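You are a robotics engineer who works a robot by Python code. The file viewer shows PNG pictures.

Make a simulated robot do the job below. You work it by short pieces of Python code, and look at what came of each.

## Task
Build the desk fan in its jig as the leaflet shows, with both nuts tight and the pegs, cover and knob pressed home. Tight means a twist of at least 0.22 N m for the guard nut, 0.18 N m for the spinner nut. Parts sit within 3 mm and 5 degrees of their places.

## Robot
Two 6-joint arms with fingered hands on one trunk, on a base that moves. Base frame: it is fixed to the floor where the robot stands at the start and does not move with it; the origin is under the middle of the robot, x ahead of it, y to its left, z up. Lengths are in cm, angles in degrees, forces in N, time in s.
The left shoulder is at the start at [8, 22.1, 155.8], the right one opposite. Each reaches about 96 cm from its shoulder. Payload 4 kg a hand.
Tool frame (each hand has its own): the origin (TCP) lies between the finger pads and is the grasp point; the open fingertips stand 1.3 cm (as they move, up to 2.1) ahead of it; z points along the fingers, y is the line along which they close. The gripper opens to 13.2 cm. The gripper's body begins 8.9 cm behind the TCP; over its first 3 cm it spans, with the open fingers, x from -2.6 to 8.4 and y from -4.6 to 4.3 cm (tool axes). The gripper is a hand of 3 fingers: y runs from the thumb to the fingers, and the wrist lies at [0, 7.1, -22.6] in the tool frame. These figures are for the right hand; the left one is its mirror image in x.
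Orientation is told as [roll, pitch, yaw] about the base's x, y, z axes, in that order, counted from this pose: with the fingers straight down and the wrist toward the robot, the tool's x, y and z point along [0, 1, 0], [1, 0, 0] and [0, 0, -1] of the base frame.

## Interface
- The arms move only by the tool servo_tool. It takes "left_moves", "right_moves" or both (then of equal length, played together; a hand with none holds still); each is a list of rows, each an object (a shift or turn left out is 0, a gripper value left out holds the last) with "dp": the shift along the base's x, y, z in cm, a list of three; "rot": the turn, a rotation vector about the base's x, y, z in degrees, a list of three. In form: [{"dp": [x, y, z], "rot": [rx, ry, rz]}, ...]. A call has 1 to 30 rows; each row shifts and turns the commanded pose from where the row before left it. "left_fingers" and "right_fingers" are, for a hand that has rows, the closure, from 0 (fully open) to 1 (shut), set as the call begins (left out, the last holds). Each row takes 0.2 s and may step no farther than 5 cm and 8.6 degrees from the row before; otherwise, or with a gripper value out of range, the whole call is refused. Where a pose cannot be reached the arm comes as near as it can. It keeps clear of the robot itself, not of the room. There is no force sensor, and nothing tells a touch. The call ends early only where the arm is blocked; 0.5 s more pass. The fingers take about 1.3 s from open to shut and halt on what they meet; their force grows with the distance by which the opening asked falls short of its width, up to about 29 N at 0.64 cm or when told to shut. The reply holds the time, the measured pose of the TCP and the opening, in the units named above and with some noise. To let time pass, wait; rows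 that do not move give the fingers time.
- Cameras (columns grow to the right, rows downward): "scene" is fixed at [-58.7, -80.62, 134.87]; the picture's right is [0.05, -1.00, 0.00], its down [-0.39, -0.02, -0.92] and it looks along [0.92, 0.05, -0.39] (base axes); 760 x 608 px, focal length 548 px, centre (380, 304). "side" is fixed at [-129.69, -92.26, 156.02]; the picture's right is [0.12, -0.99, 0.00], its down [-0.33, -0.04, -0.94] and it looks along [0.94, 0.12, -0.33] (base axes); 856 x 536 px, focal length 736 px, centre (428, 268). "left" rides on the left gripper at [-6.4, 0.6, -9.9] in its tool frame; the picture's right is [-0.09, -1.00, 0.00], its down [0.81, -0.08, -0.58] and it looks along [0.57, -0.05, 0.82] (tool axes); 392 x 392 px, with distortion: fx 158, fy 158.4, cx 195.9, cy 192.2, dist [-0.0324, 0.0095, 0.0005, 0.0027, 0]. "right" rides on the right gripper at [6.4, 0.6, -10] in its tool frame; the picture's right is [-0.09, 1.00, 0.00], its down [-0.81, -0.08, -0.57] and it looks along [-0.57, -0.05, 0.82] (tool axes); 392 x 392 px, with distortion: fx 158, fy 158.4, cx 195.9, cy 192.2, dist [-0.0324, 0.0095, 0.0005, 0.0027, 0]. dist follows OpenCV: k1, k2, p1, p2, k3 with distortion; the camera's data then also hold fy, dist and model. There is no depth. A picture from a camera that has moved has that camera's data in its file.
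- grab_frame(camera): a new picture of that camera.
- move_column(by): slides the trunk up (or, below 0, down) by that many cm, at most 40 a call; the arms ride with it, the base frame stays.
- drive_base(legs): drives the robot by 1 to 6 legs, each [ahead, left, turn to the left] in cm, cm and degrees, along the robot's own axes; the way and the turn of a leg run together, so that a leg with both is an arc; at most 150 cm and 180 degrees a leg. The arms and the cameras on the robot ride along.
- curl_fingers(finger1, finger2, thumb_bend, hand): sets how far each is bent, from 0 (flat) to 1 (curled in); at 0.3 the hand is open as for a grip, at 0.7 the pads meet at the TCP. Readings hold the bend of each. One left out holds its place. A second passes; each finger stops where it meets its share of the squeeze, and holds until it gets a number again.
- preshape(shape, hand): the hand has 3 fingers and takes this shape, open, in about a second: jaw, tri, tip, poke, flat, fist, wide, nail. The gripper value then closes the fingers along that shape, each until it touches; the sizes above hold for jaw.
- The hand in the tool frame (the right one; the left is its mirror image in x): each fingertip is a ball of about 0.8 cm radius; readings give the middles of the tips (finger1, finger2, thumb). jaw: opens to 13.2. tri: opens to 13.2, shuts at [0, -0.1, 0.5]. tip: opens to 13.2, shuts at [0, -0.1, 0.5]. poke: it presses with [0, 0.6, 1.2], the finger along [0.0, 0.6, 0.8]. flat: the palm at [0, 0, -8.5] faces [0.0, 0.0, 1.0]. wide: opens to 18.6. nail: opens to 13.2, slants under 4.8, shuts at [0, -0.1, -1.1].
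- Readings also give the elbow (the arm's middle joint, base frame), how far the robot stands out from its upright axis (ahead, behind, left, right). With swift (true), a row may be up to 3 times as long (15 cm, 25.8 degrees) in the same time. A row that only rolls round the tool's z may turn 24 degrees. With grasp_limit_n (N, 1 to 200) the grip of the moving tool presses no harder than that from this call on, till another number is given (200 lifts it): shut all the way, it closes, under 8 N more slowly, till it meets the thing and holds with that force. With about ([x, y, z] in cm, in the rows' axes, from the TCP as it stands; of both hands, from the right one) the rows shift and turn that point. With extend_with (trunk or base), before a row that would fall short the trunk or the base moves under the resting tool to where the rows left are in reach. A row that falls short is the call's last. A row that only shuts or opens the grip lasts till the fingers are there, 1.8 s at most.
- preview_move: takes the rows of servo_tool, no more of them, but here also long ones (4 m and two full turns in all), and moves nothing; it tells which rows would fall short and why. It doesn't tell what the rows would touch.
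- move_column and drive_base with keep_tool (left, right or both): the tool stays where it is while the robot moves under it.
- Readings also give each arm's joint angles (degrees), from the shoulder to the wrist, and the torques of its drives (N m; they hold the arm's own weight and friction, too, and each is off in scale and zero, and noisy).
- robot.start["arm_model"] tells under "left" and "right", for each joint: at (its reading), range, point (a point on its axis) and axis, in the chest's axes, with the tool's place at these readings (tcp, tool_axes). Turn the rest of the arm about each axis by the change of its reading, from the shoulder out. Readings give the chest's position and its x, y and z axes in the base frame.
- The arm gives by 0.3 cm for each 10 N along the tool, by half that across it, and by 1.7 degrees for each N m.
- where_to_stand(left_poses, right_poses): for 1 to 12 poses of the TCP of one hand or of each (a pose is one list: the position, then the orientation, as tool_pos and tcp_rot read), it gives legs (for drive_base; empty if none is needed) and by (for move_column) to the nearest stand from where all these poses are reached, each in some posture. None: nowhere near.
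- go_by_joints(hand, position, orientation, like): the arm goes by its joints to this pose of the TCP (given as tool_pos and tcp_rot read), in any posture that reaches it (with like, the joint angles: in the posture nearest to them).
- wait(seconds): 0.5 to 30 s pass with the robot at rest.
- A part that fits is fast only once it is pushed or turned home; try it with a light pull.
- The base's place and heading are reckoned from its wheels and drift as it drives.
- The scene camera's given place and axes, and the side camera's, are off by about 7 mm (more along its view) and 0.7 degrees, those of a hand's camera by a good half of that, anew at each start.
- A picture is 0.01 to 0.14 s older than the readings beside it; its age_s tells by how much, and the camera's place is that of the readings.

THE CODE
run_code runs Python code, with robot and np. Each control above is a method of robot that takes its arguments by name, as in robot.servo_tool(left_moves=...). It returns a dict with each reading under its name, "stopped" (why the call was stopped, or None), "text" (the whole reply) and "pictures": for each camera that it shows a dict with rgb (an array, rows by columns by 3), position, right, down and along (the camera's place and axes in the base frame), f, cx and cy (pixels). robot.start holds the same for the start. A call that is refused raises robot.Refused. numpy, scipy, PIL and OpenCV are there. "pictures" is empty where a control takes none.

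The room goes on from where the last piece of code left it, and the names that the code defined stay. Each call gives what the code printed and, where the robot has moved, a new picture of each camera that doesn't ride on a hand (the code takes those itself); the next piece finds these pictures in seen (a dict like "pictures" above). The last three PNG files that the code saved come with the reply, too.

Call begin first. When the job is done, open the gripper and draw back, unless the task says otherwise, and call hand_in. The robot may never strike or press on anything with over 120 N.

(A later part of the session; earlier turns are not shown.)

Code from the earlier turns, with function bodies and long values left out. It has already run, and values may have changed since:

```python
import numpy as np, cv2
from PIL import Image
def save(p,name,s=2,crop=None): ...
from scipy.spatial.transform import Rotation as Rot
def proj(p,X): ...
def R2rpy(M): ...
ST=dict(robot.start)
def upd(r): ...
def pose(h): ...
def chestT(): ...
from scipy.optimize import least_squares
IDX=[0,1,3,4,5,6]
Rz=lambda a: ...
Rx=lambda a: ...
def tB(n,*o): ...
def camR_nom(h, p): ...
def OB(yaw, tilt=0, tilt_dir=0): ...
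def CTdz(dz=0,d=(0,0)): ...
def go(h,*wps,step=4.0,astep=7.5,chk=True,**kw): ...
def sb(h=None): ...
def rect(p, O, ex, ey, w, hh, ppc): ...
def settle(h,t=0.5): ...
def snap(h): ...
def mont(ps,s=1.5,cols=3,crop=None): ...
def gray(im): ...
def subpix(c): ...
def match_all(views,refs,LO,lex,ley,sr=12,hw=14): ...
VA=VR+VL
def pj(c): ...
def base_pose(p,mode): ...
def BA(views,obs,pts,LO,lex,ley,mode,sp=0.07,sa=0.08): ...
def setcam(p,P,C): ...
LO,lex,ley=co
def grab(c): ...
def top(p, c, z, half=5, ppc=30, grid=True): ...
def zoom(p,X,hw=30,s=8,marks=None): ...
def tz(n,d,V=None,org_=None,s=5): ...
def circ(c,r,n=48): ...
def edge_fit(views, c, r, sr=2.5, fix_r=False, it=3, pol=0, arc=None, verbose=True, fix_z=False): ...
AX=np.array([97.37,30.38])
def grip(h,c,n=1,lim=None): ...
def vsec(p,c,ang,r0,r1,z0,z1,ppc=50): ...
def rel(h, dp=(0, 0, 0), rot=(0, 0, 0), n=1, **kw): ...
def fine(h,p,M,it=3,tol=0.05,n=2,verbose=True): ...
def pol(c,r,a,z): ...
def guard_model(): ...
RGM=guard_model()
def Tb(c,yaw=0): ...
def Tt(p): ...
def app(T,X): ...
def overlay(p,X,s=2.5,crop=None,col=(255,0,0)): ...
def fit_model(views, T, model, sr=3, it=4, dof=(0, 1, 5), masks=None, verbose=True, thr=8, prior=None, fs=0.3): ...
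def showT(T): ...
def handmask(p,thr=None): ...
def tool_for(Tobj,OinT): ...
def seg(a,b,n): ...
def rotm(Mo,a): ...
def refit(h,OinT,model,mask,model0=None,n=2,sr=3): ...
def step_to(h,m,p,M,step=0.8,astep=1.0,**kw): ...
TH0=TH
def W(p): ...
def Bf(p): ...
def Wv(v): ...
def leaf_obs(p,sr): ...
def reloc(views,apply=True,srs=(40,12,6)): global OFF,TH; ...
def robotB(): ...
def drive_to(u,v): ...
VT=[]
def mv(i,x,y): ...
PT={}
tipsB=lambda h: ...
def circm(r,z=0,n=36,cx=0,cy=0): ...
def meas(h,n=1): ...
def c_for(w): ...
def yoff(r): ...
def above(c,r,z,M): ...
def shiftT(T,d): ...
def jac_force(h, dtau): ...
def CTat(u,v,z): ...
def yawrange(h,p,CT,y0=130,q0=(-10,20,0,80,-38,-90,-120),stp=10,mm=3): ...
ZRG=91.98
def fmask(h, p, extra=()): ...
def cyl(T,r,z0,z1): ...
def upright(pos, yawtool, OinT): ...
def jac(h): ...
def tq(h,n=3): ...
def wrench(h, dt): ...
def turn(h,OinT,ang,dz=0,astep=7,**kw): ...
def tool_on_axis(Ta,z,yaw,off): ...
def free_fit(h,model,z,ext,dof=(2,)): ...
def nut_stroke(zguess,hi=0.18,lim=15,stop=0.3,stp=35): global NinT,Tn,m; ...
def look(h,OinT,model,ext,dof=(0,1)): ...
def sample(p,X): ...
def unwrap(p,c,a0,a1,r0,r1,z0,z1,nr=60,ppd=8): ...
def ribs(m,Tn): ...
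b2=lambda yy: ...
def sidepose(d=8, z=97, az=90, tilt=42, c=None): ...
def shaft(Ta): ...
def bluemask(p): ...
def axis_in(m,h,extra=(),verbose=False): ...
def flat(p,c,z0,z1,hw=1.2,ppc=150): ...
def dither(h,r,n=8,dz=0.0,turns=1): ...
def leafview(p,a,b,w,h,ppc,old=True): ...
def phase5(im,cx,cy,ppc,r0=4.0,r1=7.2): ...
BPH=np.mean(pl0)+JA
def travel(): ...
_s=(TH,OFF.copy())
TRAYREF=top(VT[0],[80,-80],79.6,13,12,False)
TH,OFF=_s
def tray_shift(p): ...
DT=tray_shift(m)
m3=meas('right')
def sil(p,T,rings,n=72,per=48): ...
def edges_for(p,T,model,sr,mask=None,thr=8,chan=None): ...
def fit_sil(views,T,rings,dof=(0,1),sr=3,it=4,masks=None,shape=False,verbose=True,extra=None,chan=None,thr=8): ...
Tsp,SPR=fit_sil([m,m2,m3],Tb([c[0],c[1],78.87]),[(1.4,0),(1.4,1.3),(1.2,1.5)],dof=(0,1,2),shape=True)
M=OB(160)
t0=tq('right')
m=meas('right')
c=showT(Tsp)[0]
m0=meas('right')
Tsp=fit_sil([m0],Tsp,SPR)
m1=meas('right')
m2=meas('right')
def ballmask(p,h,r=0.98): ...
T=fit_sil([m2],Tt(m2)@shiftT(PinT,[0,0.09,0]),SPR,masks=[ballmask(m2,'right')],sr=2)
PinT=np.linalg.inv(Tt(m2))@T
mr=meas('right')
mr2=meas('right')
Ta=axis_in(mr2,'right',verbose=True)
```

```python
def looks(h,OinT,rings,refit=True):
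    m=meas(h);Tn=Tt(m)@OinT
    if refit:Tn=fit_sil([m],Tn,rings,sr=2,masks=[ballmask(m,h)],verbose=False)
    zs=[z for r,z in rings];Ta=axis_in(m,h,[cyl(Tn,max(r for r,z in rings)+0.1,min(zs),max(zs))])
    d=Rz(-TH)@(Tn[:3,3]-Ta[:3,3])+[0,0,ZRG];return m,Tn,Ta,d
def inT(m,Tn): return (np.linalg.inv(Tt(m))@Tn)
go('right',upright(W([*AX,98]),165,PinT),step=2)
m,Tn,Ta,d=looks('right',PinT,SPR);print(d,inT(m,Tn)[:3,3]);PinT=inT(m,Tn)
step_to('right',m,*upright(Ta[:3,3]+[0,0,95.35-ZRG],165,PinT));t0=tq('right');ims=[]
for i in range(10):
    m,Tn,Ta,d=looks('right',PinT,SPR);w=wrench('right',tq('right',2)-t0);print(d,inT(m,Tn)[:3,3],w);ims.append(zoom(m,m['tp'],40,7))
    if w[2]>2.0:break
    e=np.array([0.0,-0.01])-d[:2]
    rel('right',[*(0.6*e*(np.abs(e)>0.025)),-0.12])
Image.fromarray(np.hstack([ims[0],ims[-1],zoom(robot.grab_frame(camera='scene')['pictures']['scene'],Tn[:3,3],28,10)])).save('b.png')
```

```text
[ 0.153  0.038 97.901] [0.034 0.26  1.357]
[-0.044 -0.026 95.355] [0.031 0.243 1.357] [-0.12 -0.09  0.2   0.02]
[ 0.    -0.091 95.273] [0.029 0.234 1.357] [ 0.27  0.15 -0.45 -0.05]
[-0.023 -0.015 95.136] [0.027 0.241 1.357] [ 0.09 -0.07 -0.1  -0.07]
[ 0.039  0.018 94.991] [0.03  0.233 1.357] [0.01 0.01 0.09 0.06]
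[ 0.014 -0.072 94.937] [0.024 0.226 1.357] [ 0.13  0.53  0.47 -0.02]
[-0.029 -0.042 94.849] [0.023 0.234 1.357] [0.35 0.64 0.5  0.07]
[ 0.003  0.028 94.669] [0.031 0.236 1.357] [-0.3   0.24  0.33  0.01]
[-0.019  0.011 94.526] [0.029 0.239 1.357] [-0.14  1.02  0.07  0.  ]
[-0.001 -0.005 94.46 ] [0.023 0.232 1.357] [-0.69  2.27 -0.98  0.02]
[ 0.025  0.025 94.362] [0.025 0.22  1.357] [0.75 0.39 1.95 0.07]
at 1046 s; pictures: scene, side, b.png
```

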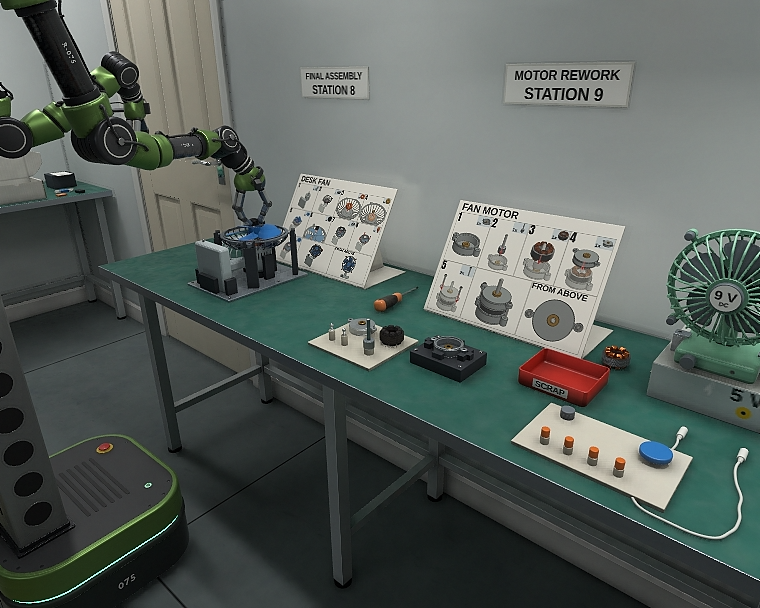

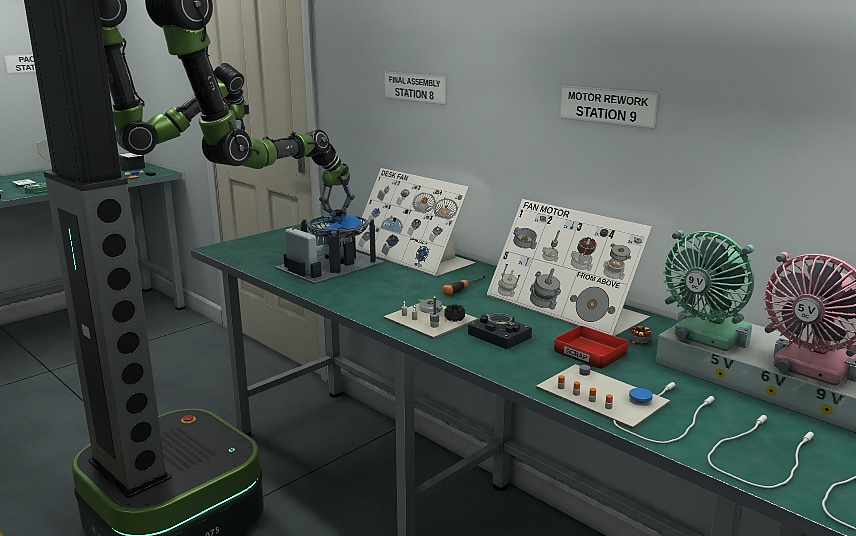

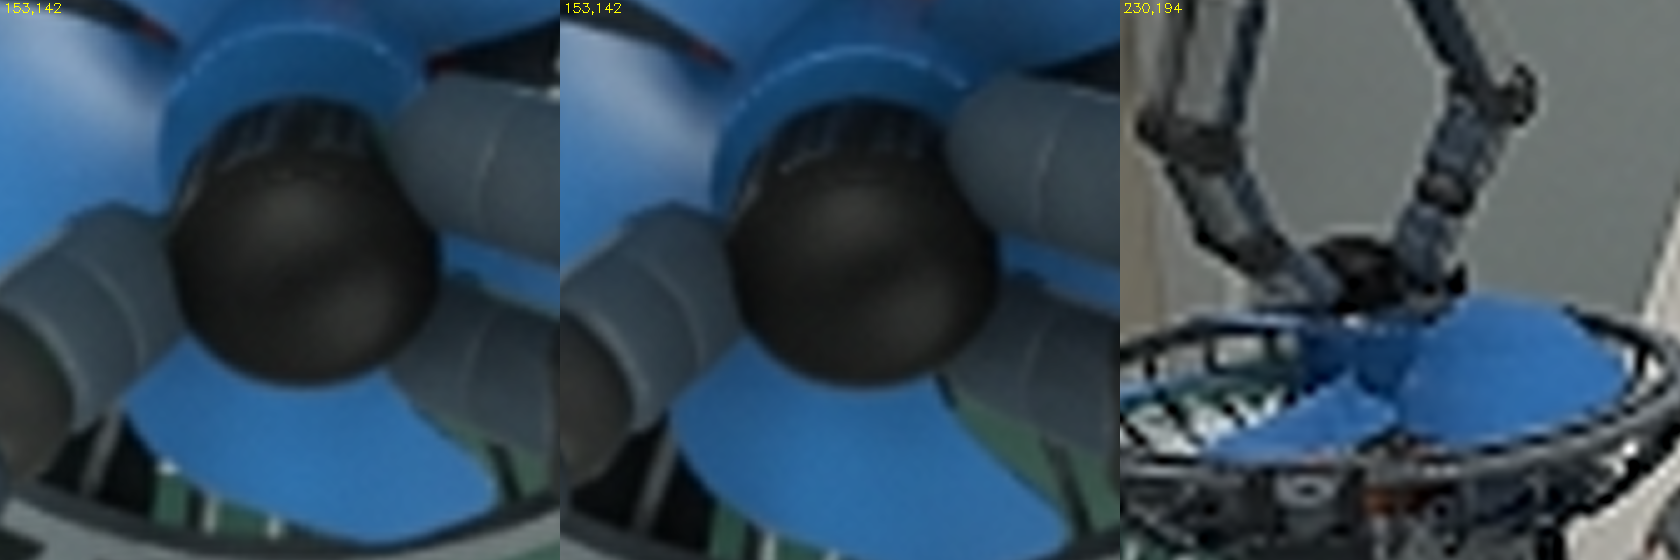

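```python
PinT=inT(m,Tn)
rel('right',[0,0,-0.08]);m,Tn,Ta,d=looks('right',PinT,SPR);print(d,wrench('right',tq('right',3)-t0))
def bph(m,Ta): return phase5(top(m,showT(Ta)[0][:2],92.6,10,30,False),300,300,30,5,7.2)
ims=[top(m,AX,92.6,11,22)];y=165;LOG=[]
for i in range(4):
    r=turn('right',PinT,-30,-0.02);y-=30;m,Tn,Ta,d=looks('right',PinT,SPR);t=tq('right',2);LOG.append((y,t));print(y,d,inT(m,Tn)[:3,3],t[IDX].round(2),ST['right_opening'])
    ims.append(top(m,AX,92.6,11,22))
    if r['stopped']:break
Image.fromarray(mont(ims[::2],1,3)).save('a.png')
```

```text
[ 0.036  0.041 94.324] [-1.17  1.1   4.84  0.06]
135 [ 0.051  0.024 94.291] [0.006 0.232 1.357] [ 0.31 12.02  5.68 -0.38  0.06 -0.19] 2.17
105 [ 0.066  0.009 94.281] [-0.013  0.224  1.357] [-0.34 13.48  5.78  0.   -0.1  -0.11] 2.16
75 [ 0.088  0.023 94.253] [-0.054  0.258  1.357] [-1.53 13.77  4.38  0.44 -0.62 -0.38] 2.15
45 [ 0.04  -0.054 94.228] [-0.046  0.217  1.357] [-1.61 15.58  4.97  0.7  -0.28 -0.34] 2.17
at 1060 s; pictures: scene, side, a.png
```

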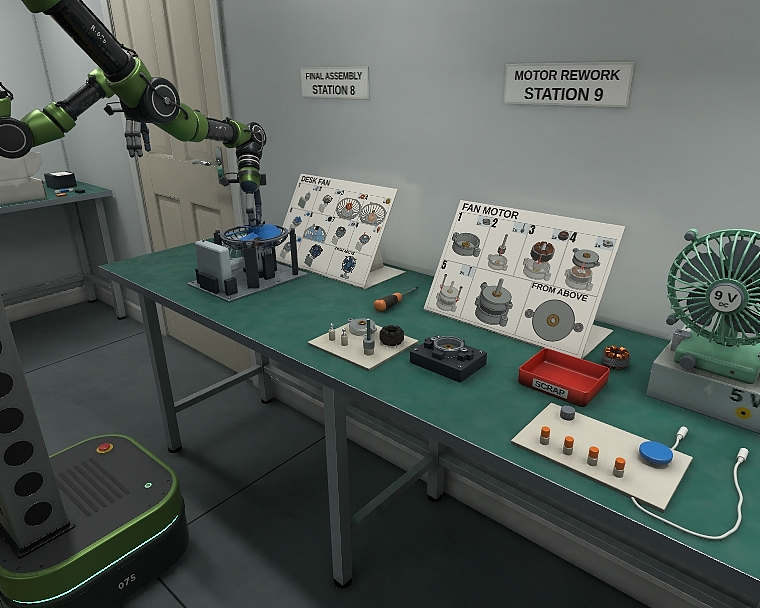

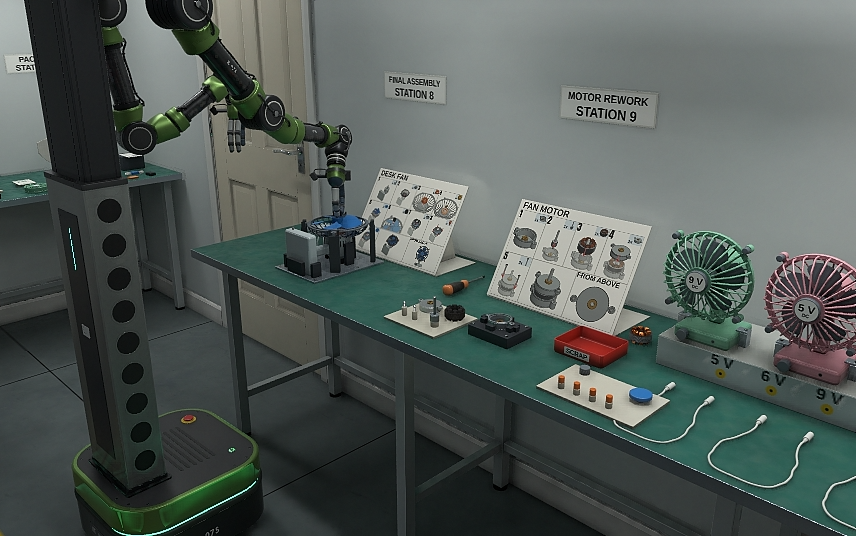

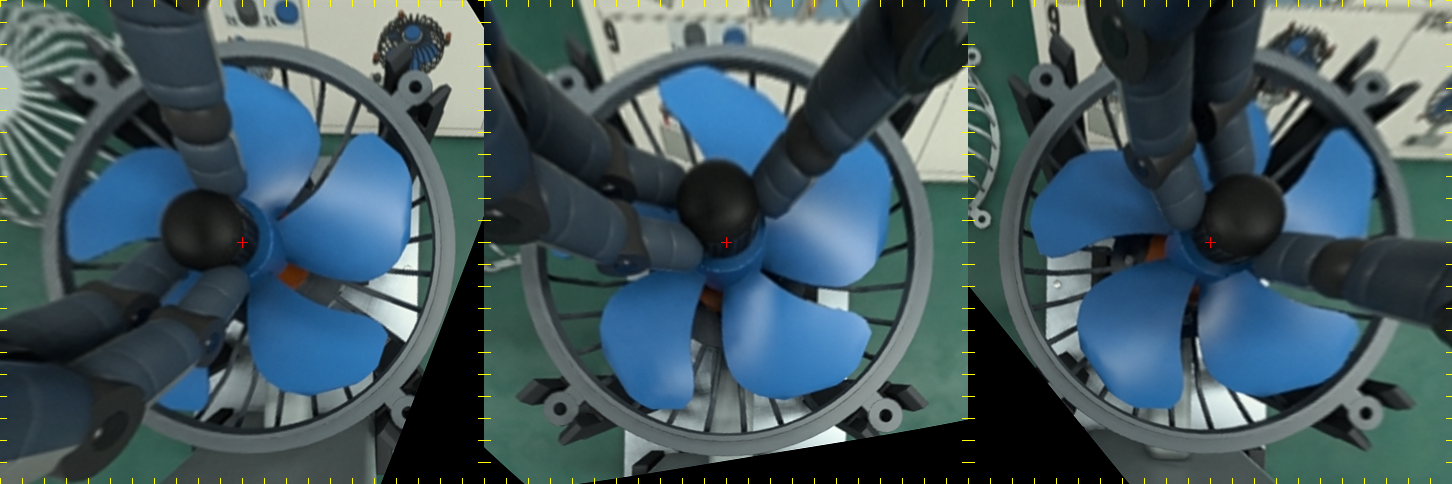

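```python
def spin_z(m,Ta,z0=94.3,h='right',bm=True):
    T0=Tb([*AX,z0]);T0[:3,3]=Ta[:3,3]+[0,0,z0-ZRG]
    T=fit_sil([m],T0,SPR,dof=(0,1,2),sr=2,masks=[ballmask(m,h)] if bm else None,verbose=False)
    # slide along the sight line onto the axis
    o=m['position'];X=T[:3,3]+[0,0,0.7];v=(X-o);s=((Ta[:2,3]-o[:2])@v[:2])/(v[:2]@v[:2]);Y=o+s*v
    return Y[2]-0.7-Ta[2,3]+ZRG,np.linalg.norm(Y[:2]-Ta[:2,3])
print(spin_z(m,Ta))
t1=tq('right',4);grip('right',c_for(3.8));t0=tq('right',4);print(wrench('right',t1-t0))
SA=np.eye(4);SA[:3,3]=[0.04,0.24,0];BASE={45:t0};ims=[]
for i in range(5):
    m=meas('right');Ta=axis_in(m,'right',[cyl(Tb([*AX,94.3]),1.6,0,1.6)]);print(y,spin_z(m,Ta),Bf(m['tp'])[2]);ims.append(zoom(m,m['tp'],40,7))
    if i<4: turn('right',SA,30);y+=30;BASE[y]=tq('right',4)
for yy,t in LOG: print(yy,(t-BASE[yy])[IDX].round(2))
Image.fromarray(mont(ims[::2],1,3)).save('b.png')
```

```text
(np.float64(94.40806193247833), np.float64(0.10634278305114889))
[ 1.19 -2.58  4.85  0.03]
45 (np.float64(94.35793056012568), np.float64(0.005460829551411295)) 95.50295718637135
75 (np.float64(94.3677414381998), np.float64(0.019936223123881228)) 95.48702566029549
105 (np.float64(94.37457680204383), np.float64(0.009617211202761036)) 95.6034192292642
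135 (np.float64(94.39291071928241), np.float64(0.008050256052110958)) 95.56029416760794
165 (np.float64(94.35223893777537), np.float64(0.0328619634089021)) 95.65056318001558
135 [ 0.46 -2.22 -1.51  0.01 -0.07 -0.04]
105 [-0.21 -2.64 -1.25  0.4   0.01  0.02]
75 [-1.4  -3.92 -2.23  0.77 -0.36 -0.26]
45 [-1.04 -3.36 -1.33  0.89  0.17 -0.19]
at 1084 s; pictures: scene, side, b.png
```

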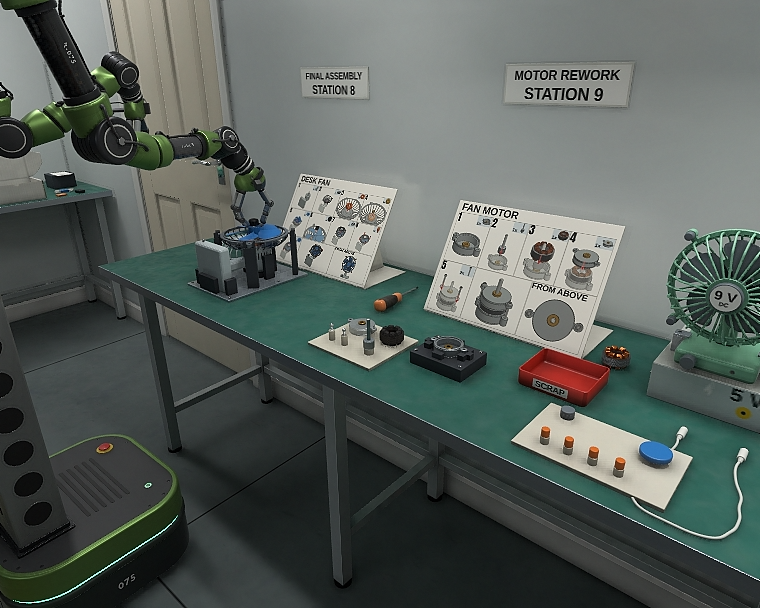

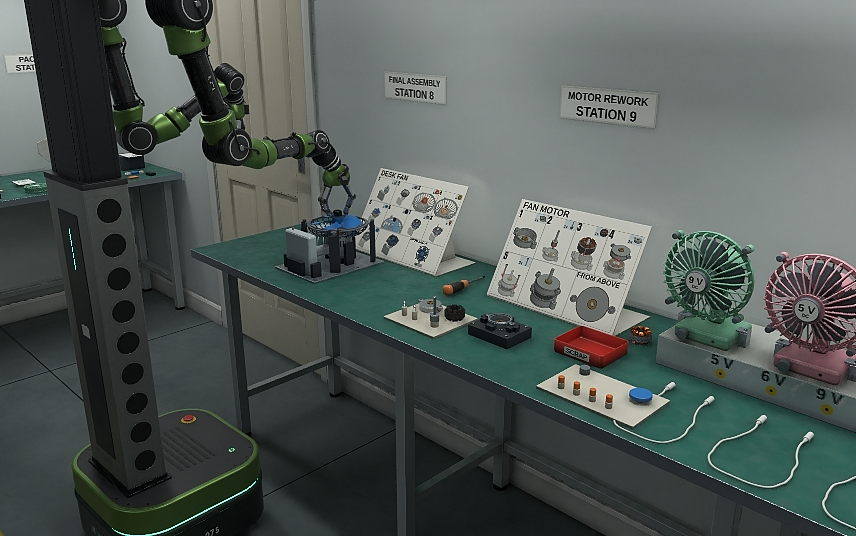

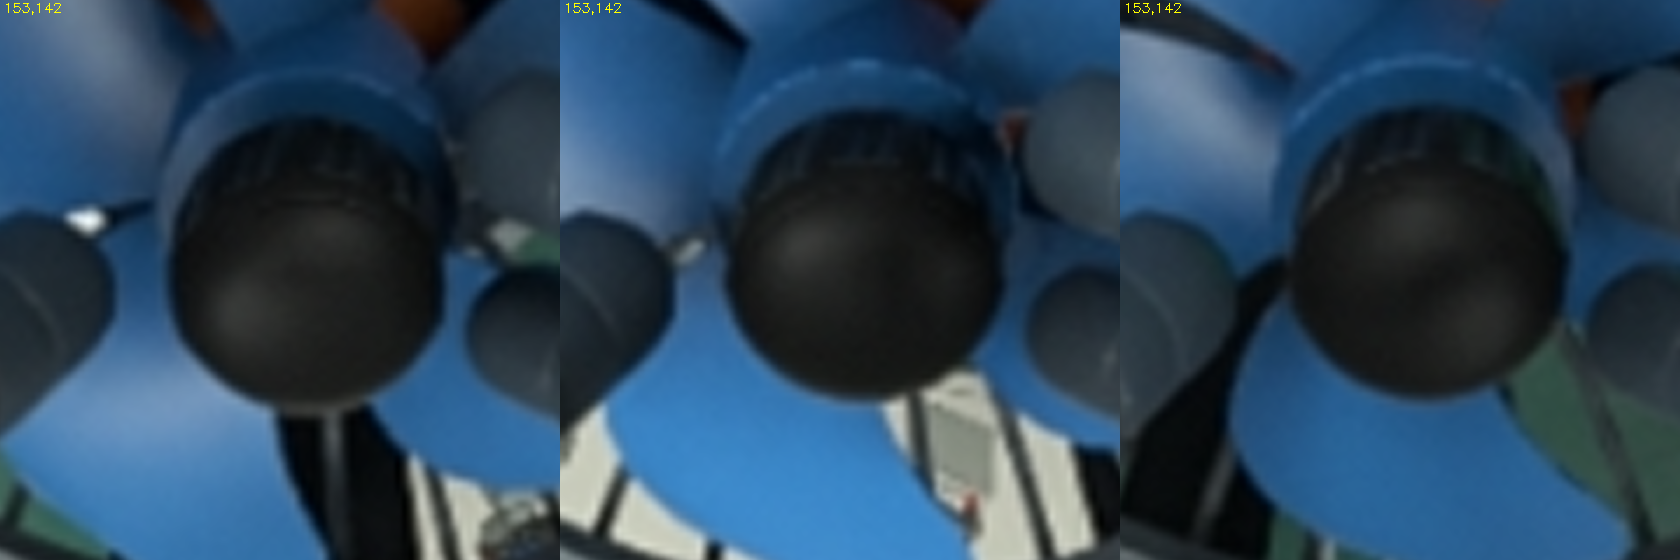

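```python
SOFF=np.array([0.04,0.24,0])
step_to('right',m,*tool_on_axis(Ta,94.37+1.36,165,SOFF));t0=tq('right',4)
grip('right',1.0,lim=12);print(wrench('right',tq('right',3)-t0),ST['right_opening'])
for i in range(3):
    rel('right',[0,0,0.09]);w=wrench('right',tq('right',3)-t0);m=meas('right');Ta=axis_in(m,'right',[cyl(Tb([*AX,94.3]),1.6,0,1.6)]);print(w,spin_z(m,Ta),Bf(m['tp'])[2])
    if w[2]<-3:break
rel('right',[0,0,-0.09*(i+1)]);print(wrench('right',tq('right',3)-t0))
```

```text
[ 2.05 -0.38 -1.45 -0.09] 2.36
[ 1.69 -0.04 -3.11 -0.05] (np.float64(94.37939098027397), np.float64(0.016612243328714714)) 95.62516927070104
[ 0.94  0.08 -2.75 -0.01]
at 1094 s; pictures: scene, side
```

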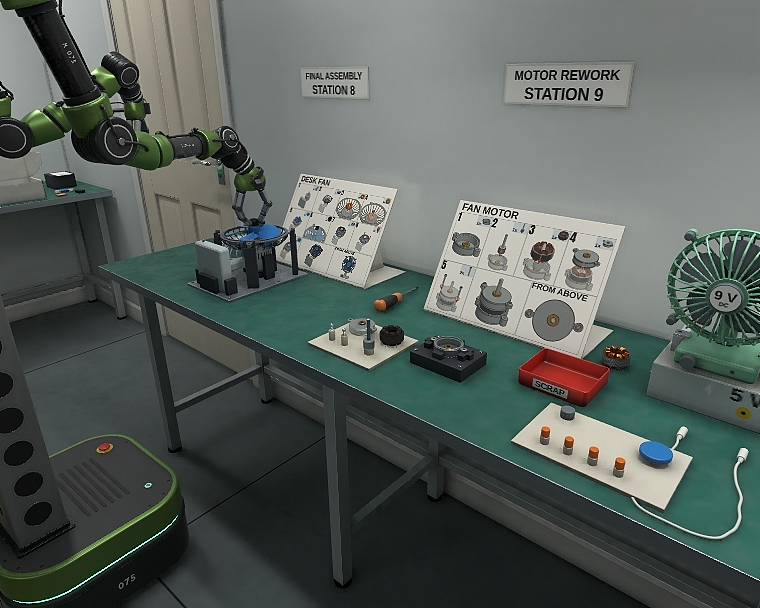

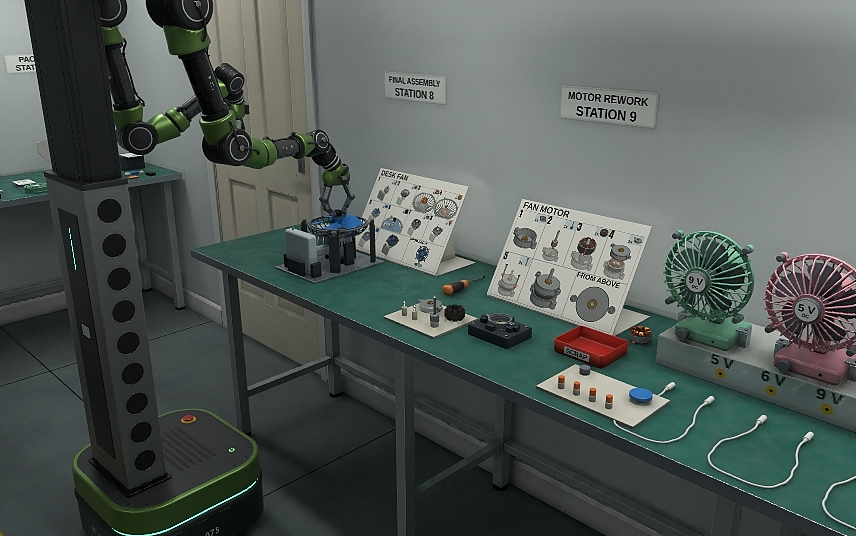

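```python
print(robot.preview_move(right_moves=[{'rot':[0,0,-35],'dp':[0,0,0]}]*9)['text'].split('\n')[0])
rel('right',[0,0,-0.12]);PinT[:3,3]=[0.04,0.24,1.36];y=165
def sz():
    global m,Ta
    m=meas('right');Ta=axis_in(m,'right',[cyl(Tb([*AX,94.2]),1.6,0,1.6)]);return spin_z(m,Ta,94.2)
for i in range(9):
    r=turn('right',PinT,-35,-0.015);y-=35;z=sz();print(y,np.round(z,3),np.array(ST['right_joint angles'])[IDX],np.array(ST['right_joint torques'])[IDX],ST['right_opening'])
    if r['stopped']:break
t1=tq('right',4);grip('right',c_for(3.8));t0=tq('right',4);print(wrench('right',t1-t0),sz())
save(zoom(m,m['tp'],40,7),'a.png',1)
```

```text
every row is in reach
130 [94.361  0.002] [ -13.2   16.    72.   -37.2  -71.9 -109.3] [-1.09 15.26  7.9  -0.28 -0.01 -0.18] 2.35
95 [94.339  0.008] [-14.   23.6  60.8 -39.4 -91.9 -78.8] [-1.08 17.42  7.11 -0.05 -0.69 -0.37] 2.33
60 [94.349  0.035] [ -12.2   31.5   48.   -29.9 -106.7  -48.8] [-1.63 19.19  6.87  0.32 -0.92 -0.41] 2.33
25 [94.331  0.008] [  -8.4   38.1   36.4  -11.  -113.2  -16.5] [-1.78 20.64  6.6   0.66 -0.88 -0.42] 2.32
-10 [94.315  0.004] [  -4.4   37.6   37.3   10.3 -113.5   15.9] [-1.95 19.61  6.46  1.03 -0.65 -0.35] 2.15
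-45 [94.33   0.025] [  -0.9   31.7   47.7   29.2 -107.2   48.4] [-2.65 19.18  6.57  1.39 -0.53 -0.31] 2.1
-80 [94.341  0.014] [  1.1  23.9  60.3  39.1 -92.7  78.1] [-0.85 18.82  8.33  1.03  0.04 -0.33] 2.1
-115 [94.366  0.081] [  0.5  16.4  71.5  37.7 -72.7 108.4] [-1.03 16.58  8.94  1.09  0.25 -0.1 ] 2.1
-150 [94.297  0.037] [ -2.8  11.1  78.6  21.1 -54.5 146.6] [ 0.48 15.27  8.12  0.28  0.5  -0.16] 2.11
[ 0.17  1.02 -3.05  0.02] (np.float64(94.29639183573447), np.float64(0.024616322213239974))
at 1120 s; pictures: scene, side, a.png
```

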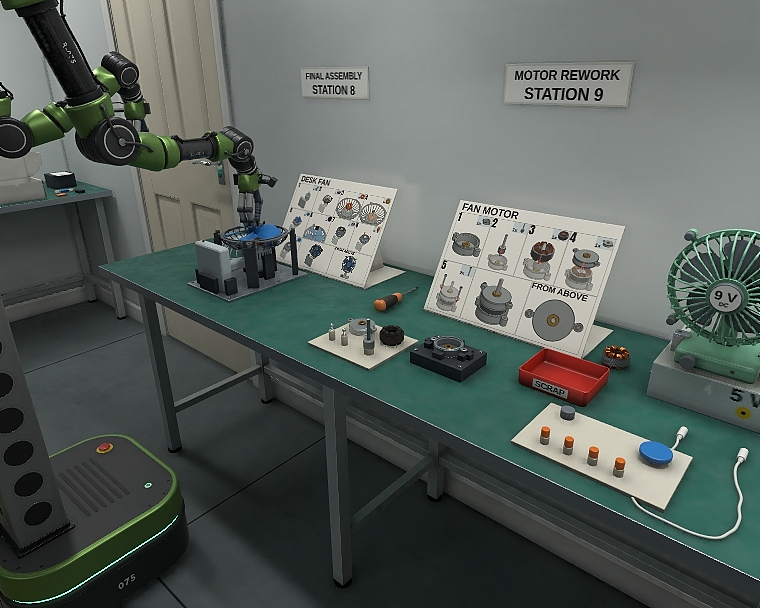

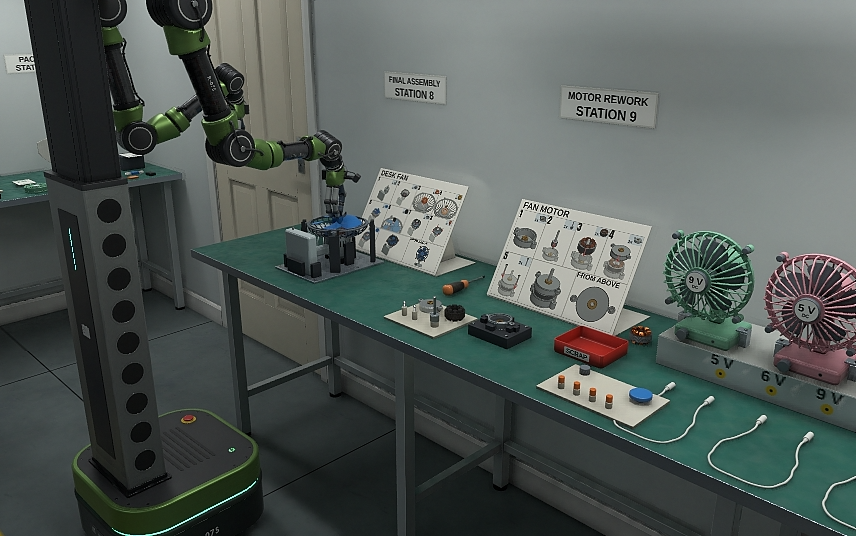

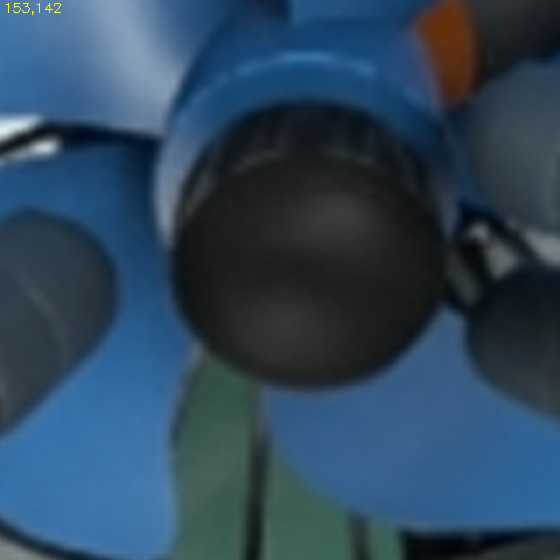

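```python
SB={}
def sbase(y):
    ys=sorted(SB);bs=np.array([np.mean(SB[k],0) for k in ys]);return np.array([np.interp(y,ys,bs[:,j]) for j in range(7)])
def spin_stroke(y,stp=35,stop=0.17,lim=14):
    grip('right',c_for(3.8));rel('right',[0,0,0.1]);SB.setdefault(y,[]).append(tq('right',2))
    while y<165:
        s=min(35,165-y);turn('right',SA,s);y+=s;SB.setdefault(y,[]).append(tq('right',2))
    z=sz()[0];print('free',round(z,3))
    step_to('right',m,*tool_on_axis(Ta,z+1.48,165,SOFF));PinT[2,3]=1.48
    grip('right',1.0,lim=lim);ws=[]
    while y-stp>=-150:
        r=turn('right',PinT,-stp,-0.125*stp/360);y-=stp;w=wrench('right',tq('right',2)-sbase(y));ws.append(w)
        if abs(w[3])>stop: w=wrench('right',tq('right',6)-sbase(y));ws[-1]=w
        if r['stopped'] or abs(w[3])>stop or np.abs(w[:3]).max()>11:print('stop at',y,w);return y,True
    ws=np.array(ws);print('Mz',ws[:,3],'Fz',ws[:,2].round(1),'max lat',np.abs(ws[:,:2]).max(),ST['right_opening']);return y,False
for k in range(3):
    y,done=spin_stroke(y)
    if done:break
print(sz());save(np.hstack([zoom(m,m['tp'],40,7),top(m,AX,92.6,14,20)]),'b.png',1)
```

```text
free 94.255
Mz [-0.06 -0.02 -0.   -0.03  0.04 -0.02 -0.04  0.05  0.04] Fz [-2.6 -3.9 -2.  -2.7 -4.4 -4.  -2.9 -3.  -5.5] max lat 3.13 1.93
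free 94.165
Mz [-0.01 -0.08 -0.04  0.02  0.03 -0.03 -0.1   0.05 -0.07] Fz [-1.3 -2.  -2.4 -2.8 -2.3 -1.6 -2.3 -3.9 -3.9] max lat 5.16 2.22
free 94.037
Mz [-0.05 -0.04 -0.03 -0.01  0.01 -0.07 -0.01  0.05  0.07] Fz [-1.   0.  -2.  -3.1 -3.2 -3.3 -3.6 -3.3 -5.4] max lat 2.46 2.09
(np.float64(93.97251346162203), np.float64(0.0024026525685269186))
at 1279 s; pictures: scene, side, b.png
```

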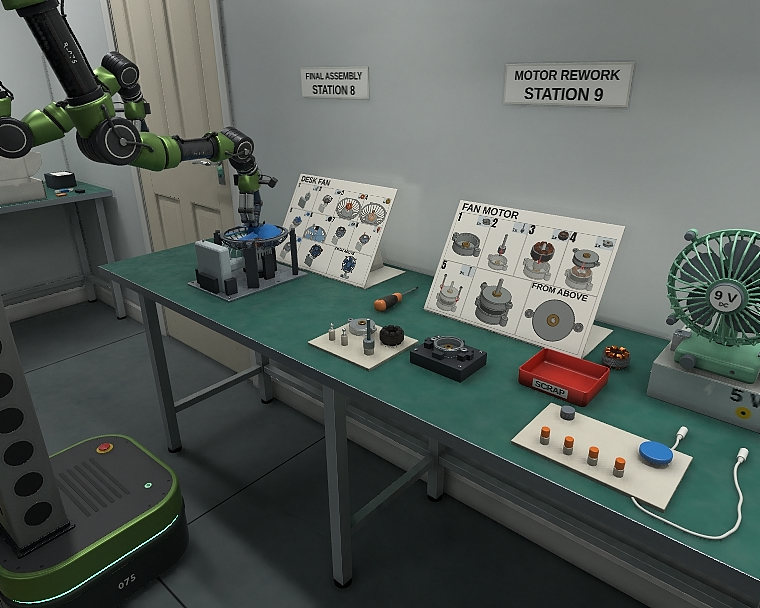

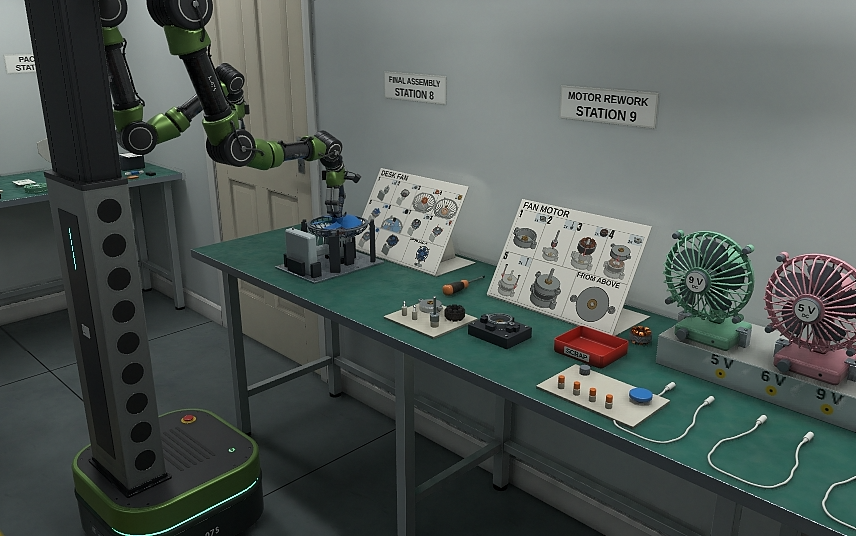

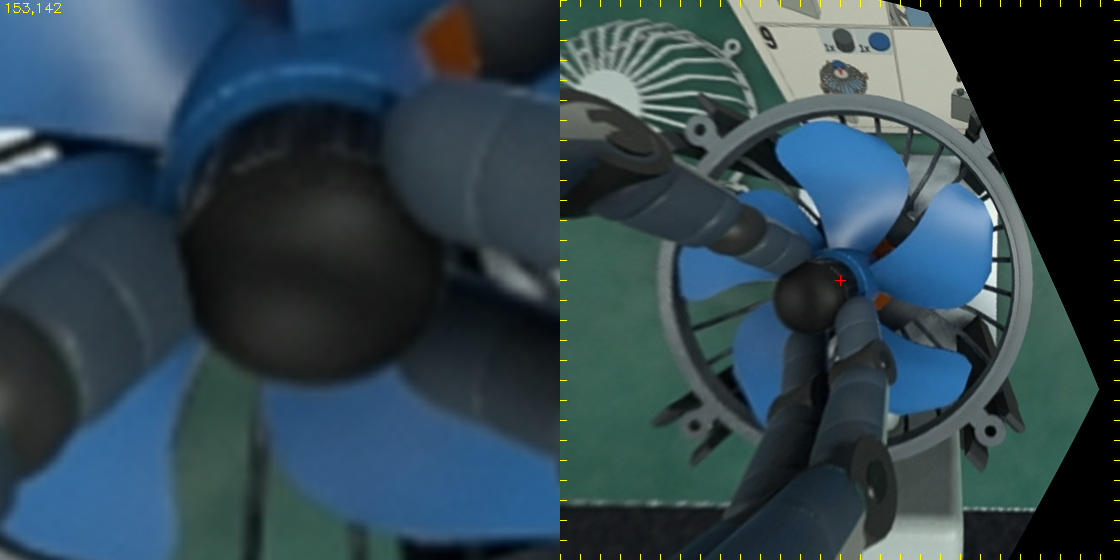

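```python
grip('right',c_for(3.8));rel('right',[0,0,0.1]);turn('right',SA,270,astep=8);y=120
rel('right',[0,0,7],n=4,right_fingers=0.0);ps=[meas('right')]
turn('right',SA,45);ps.append(meas('right'));y=165
for p in ps:
    Ta=axis_in(p,'right');print([round(phase5(top(p,showT(Ta)[0][:2],92.6,10,30,False),300,300,30,a,b),1) for a,b in((4,7.2),(3,6))],BPH,spin_z(p,Ta,93.95,bm=False))
p=ps[0];c=showT(axis_in(p,'right'))[0]
a_=top(p,c[:2],92.6,14.3,23.6);b_=cv2.warpAffine(leafview(VA[9],29.8,21.3,7.5,8.5,90) if False else ims0,np.array([[1,0,8],[0,1,40.]]),(674,674)) if 'ims0' in globals() else None
lv=rect(VA[9],LO+lex*29.8+ley*21.3,lex,ley,7.5,8.5,90);lv=cv2.warpAffine(lv,np.array([[1,0,8],[0,1,40.]]),(a_.shape[1],a_.shape[0]))
ed=cv2.Canny(((a_[...,2].astype(int)-a_[...,1])>18).astype(np.uint8)*255,50,100)>0;lv2=lv.copy();lv2[ed]=(255,0,0)
Image.fromarray(np.hstack([a_,lv2])).save('a.png')
```

```text
[np.float64(-4.5), np.float64(-9.5)] -9.233113108532894 (np.float64(93.93057227126867), np.float64(0.000824568276893108))
[np.float64(-4.7), np.float64(-9.3)] -9.233113108532894 (np.float64(93.86293799390215), np.float64(0.030845198874626223))
at 1293 s; pictures: scene, side, a.png
```

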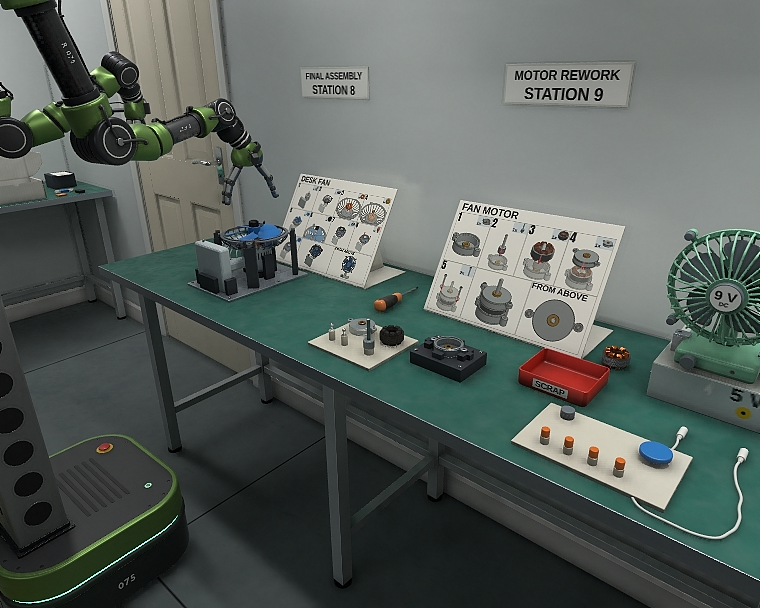

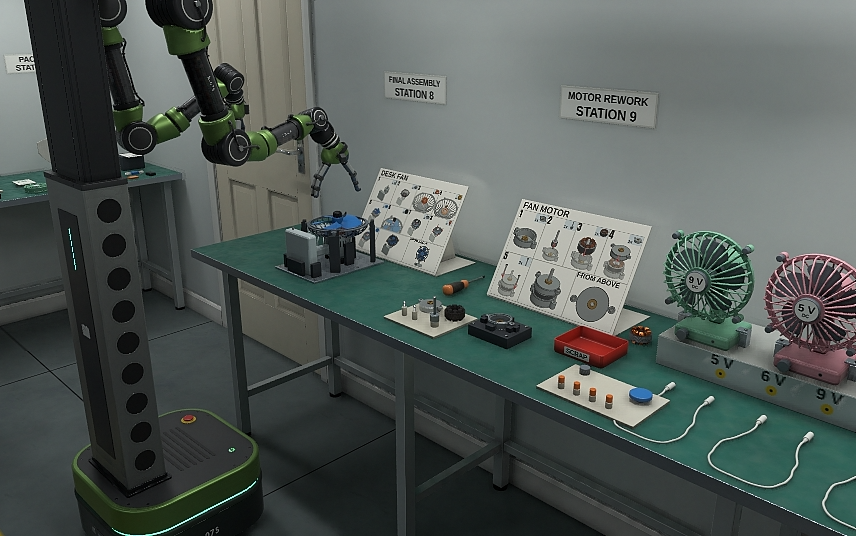

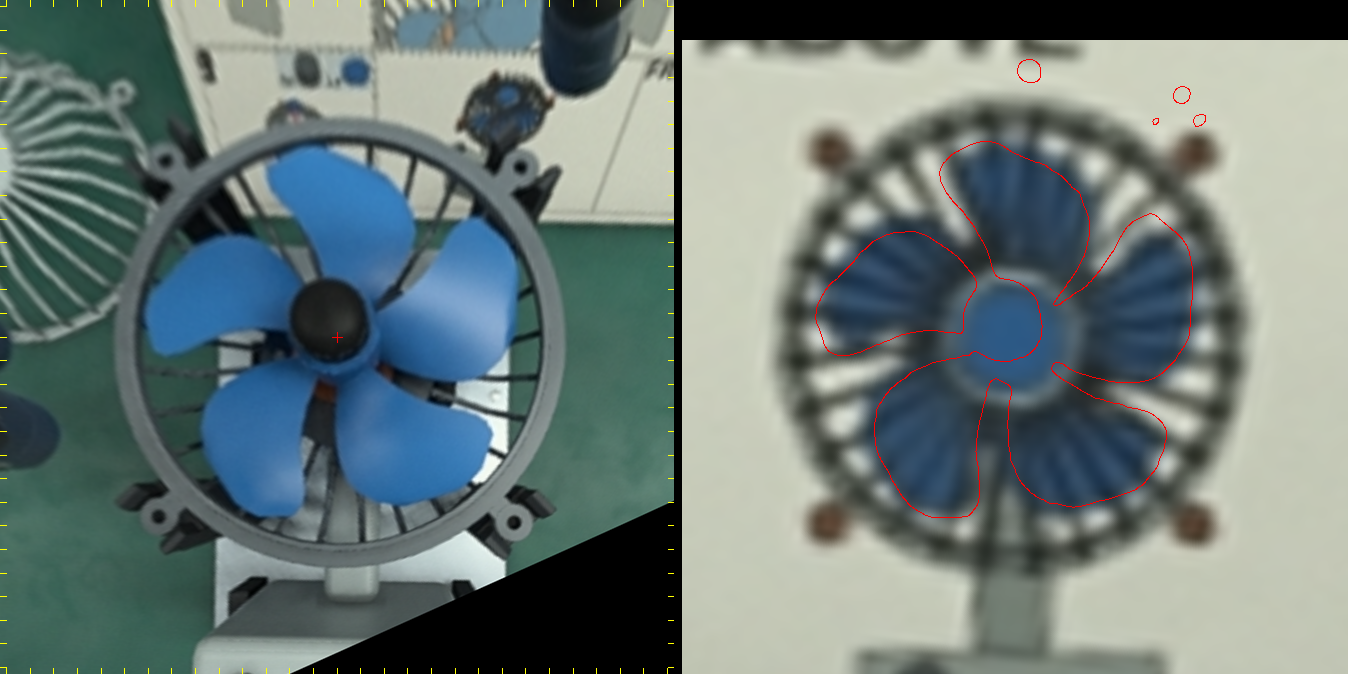

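```python
grip('right',c_for(4.5));Ta=axis_in(ps[1],'right');HOFF=np.array([0.03,0.17,0])
step_to('right',ps[1],*tool_on_axis(Ta,96.5,147,HOFF),step=2,astep=6);sz()
step_to('right',m,*tool_on_axis(Ta,94.1,147,HOFF));t0=tq('right')
grip('right',1.0,lim=5);print(ST['right_opening'],wrench('right',tq('right')-t0))
HA=np.eye(4);HA[:3,3]=HOFF;turn('right',HA,-3.5,astep=1.5);print(wrench('right',tq('right')-t0))
grip('right',c_for(4.4));rel('right',[0,0,7.5],n=6);grip('right',0.0);p=meas('right');Ta=axis_in(p,'right')
print(phase5(top(p,showT(Ta)[0][:2],92.6,10,30,False),300,300,30),BPH)
grip('right',c_for(3.8));step_to('right',p,*tool_on_axis(Ta,96.5,165,SOFF),step=2,astep=6);sz();step_to('right',m,*tool_on_axis(Ta,95.5,165,SOFF))
y,done=spin_stroke(165,stp=15,stop=0.15,lim=200)
print(sz());save(np.hstack([zoom(m,m['tp'],40,7),top(m,AX,92.6,14,20)]),'b.png',1)
```

```text
3.02 [ 2.09 -0.24 -6.2  -0.02]
[ 2.23 -0.48 -6.51  0.04]
-9.21428105066155 -9.233113108532894
free 93.938
stop at 60 [ 1.   -1.53 -4.16  0.28]
(np.float64(93.9112566672682), np.float64(0.011312817907192668))
at 1339 s; pictures: scene, side, b.png
```

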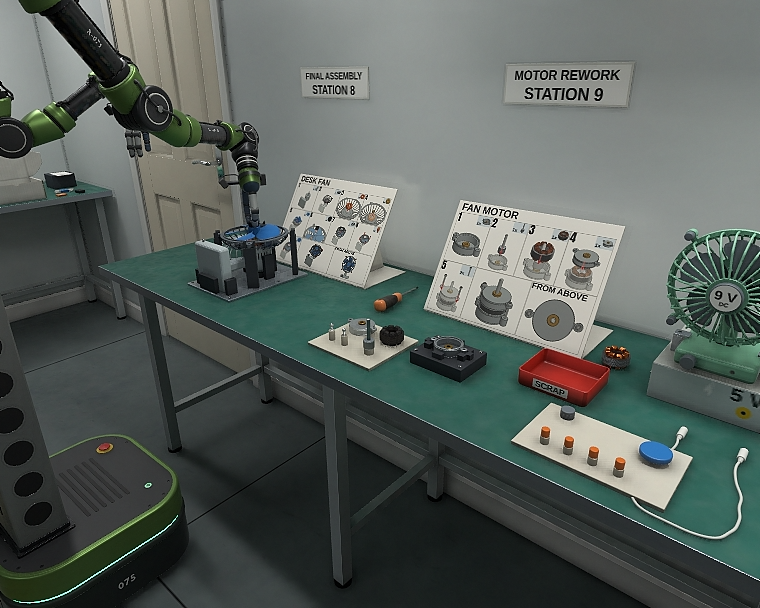

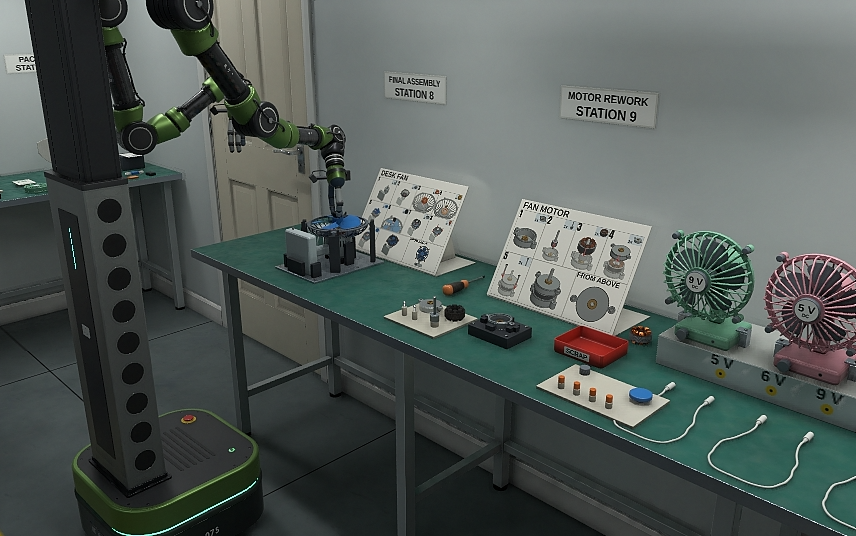

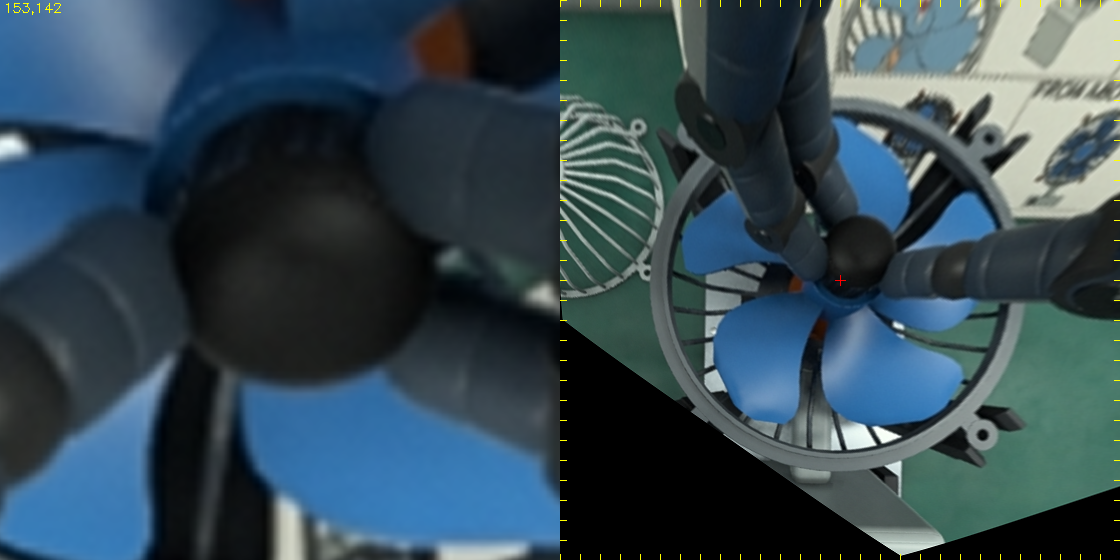

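```python
for i in range(4):
    t1=tq('right',8);w=wrench('right',t1-sbase(y));print(y,w,R2rpy(Rz(-TH)@pose('right')[1])[2].round(1),ST['right_opening'])
    if w[3]>0.34 or i==3:break
    turn('right',PinT,-2);y-=2
grip('right',c_for(3.8));t0=tq('right',8);print('held twist',wrench('right',t1-t0))
rel('right',[0,0,0.2]);turn('right',SA,120-y,astep=8);y=120
rel('right',[0,0,7],n=4,right_fingers=0.0);p=meas('right');Ta=axis_in(p,'right');c=showT(Ta)[0]
print(phase5(top(p,c[:2],92.6,10,30,False),300,300,30),BPH,spin_z(p,Ta,93.9,bm=False))
go('right',sidepose(10,100,55,40));p2=meas('right')
Image.fromarray(np.hstack([top(p,c[:2],92.6,14,25),zoom(p2,W([*AX,94]),35,10)[::-1,::-1]])).save('a.png')
```

```text
60 [ 1.16 -1.6  -4.24  0.21] 60.8 2.14
58 [ 1.41 -1.66 -4.3   0.23] 58.8 2.13
56 [-0.16 -0.99 -5.37  0.27] 56.6 2.13
54 [ 0.97 -1.99 -4.69  0.23] 54.8 2.12
held twist [ 1.09 -1.95 -4.87  0.23]
-11.937690056291057 -9.233113108532894 (np.float64(93.88696350773603), np.float64(0.005575382681975581))
at 1370 s; pictures: scene, side, a.png
```

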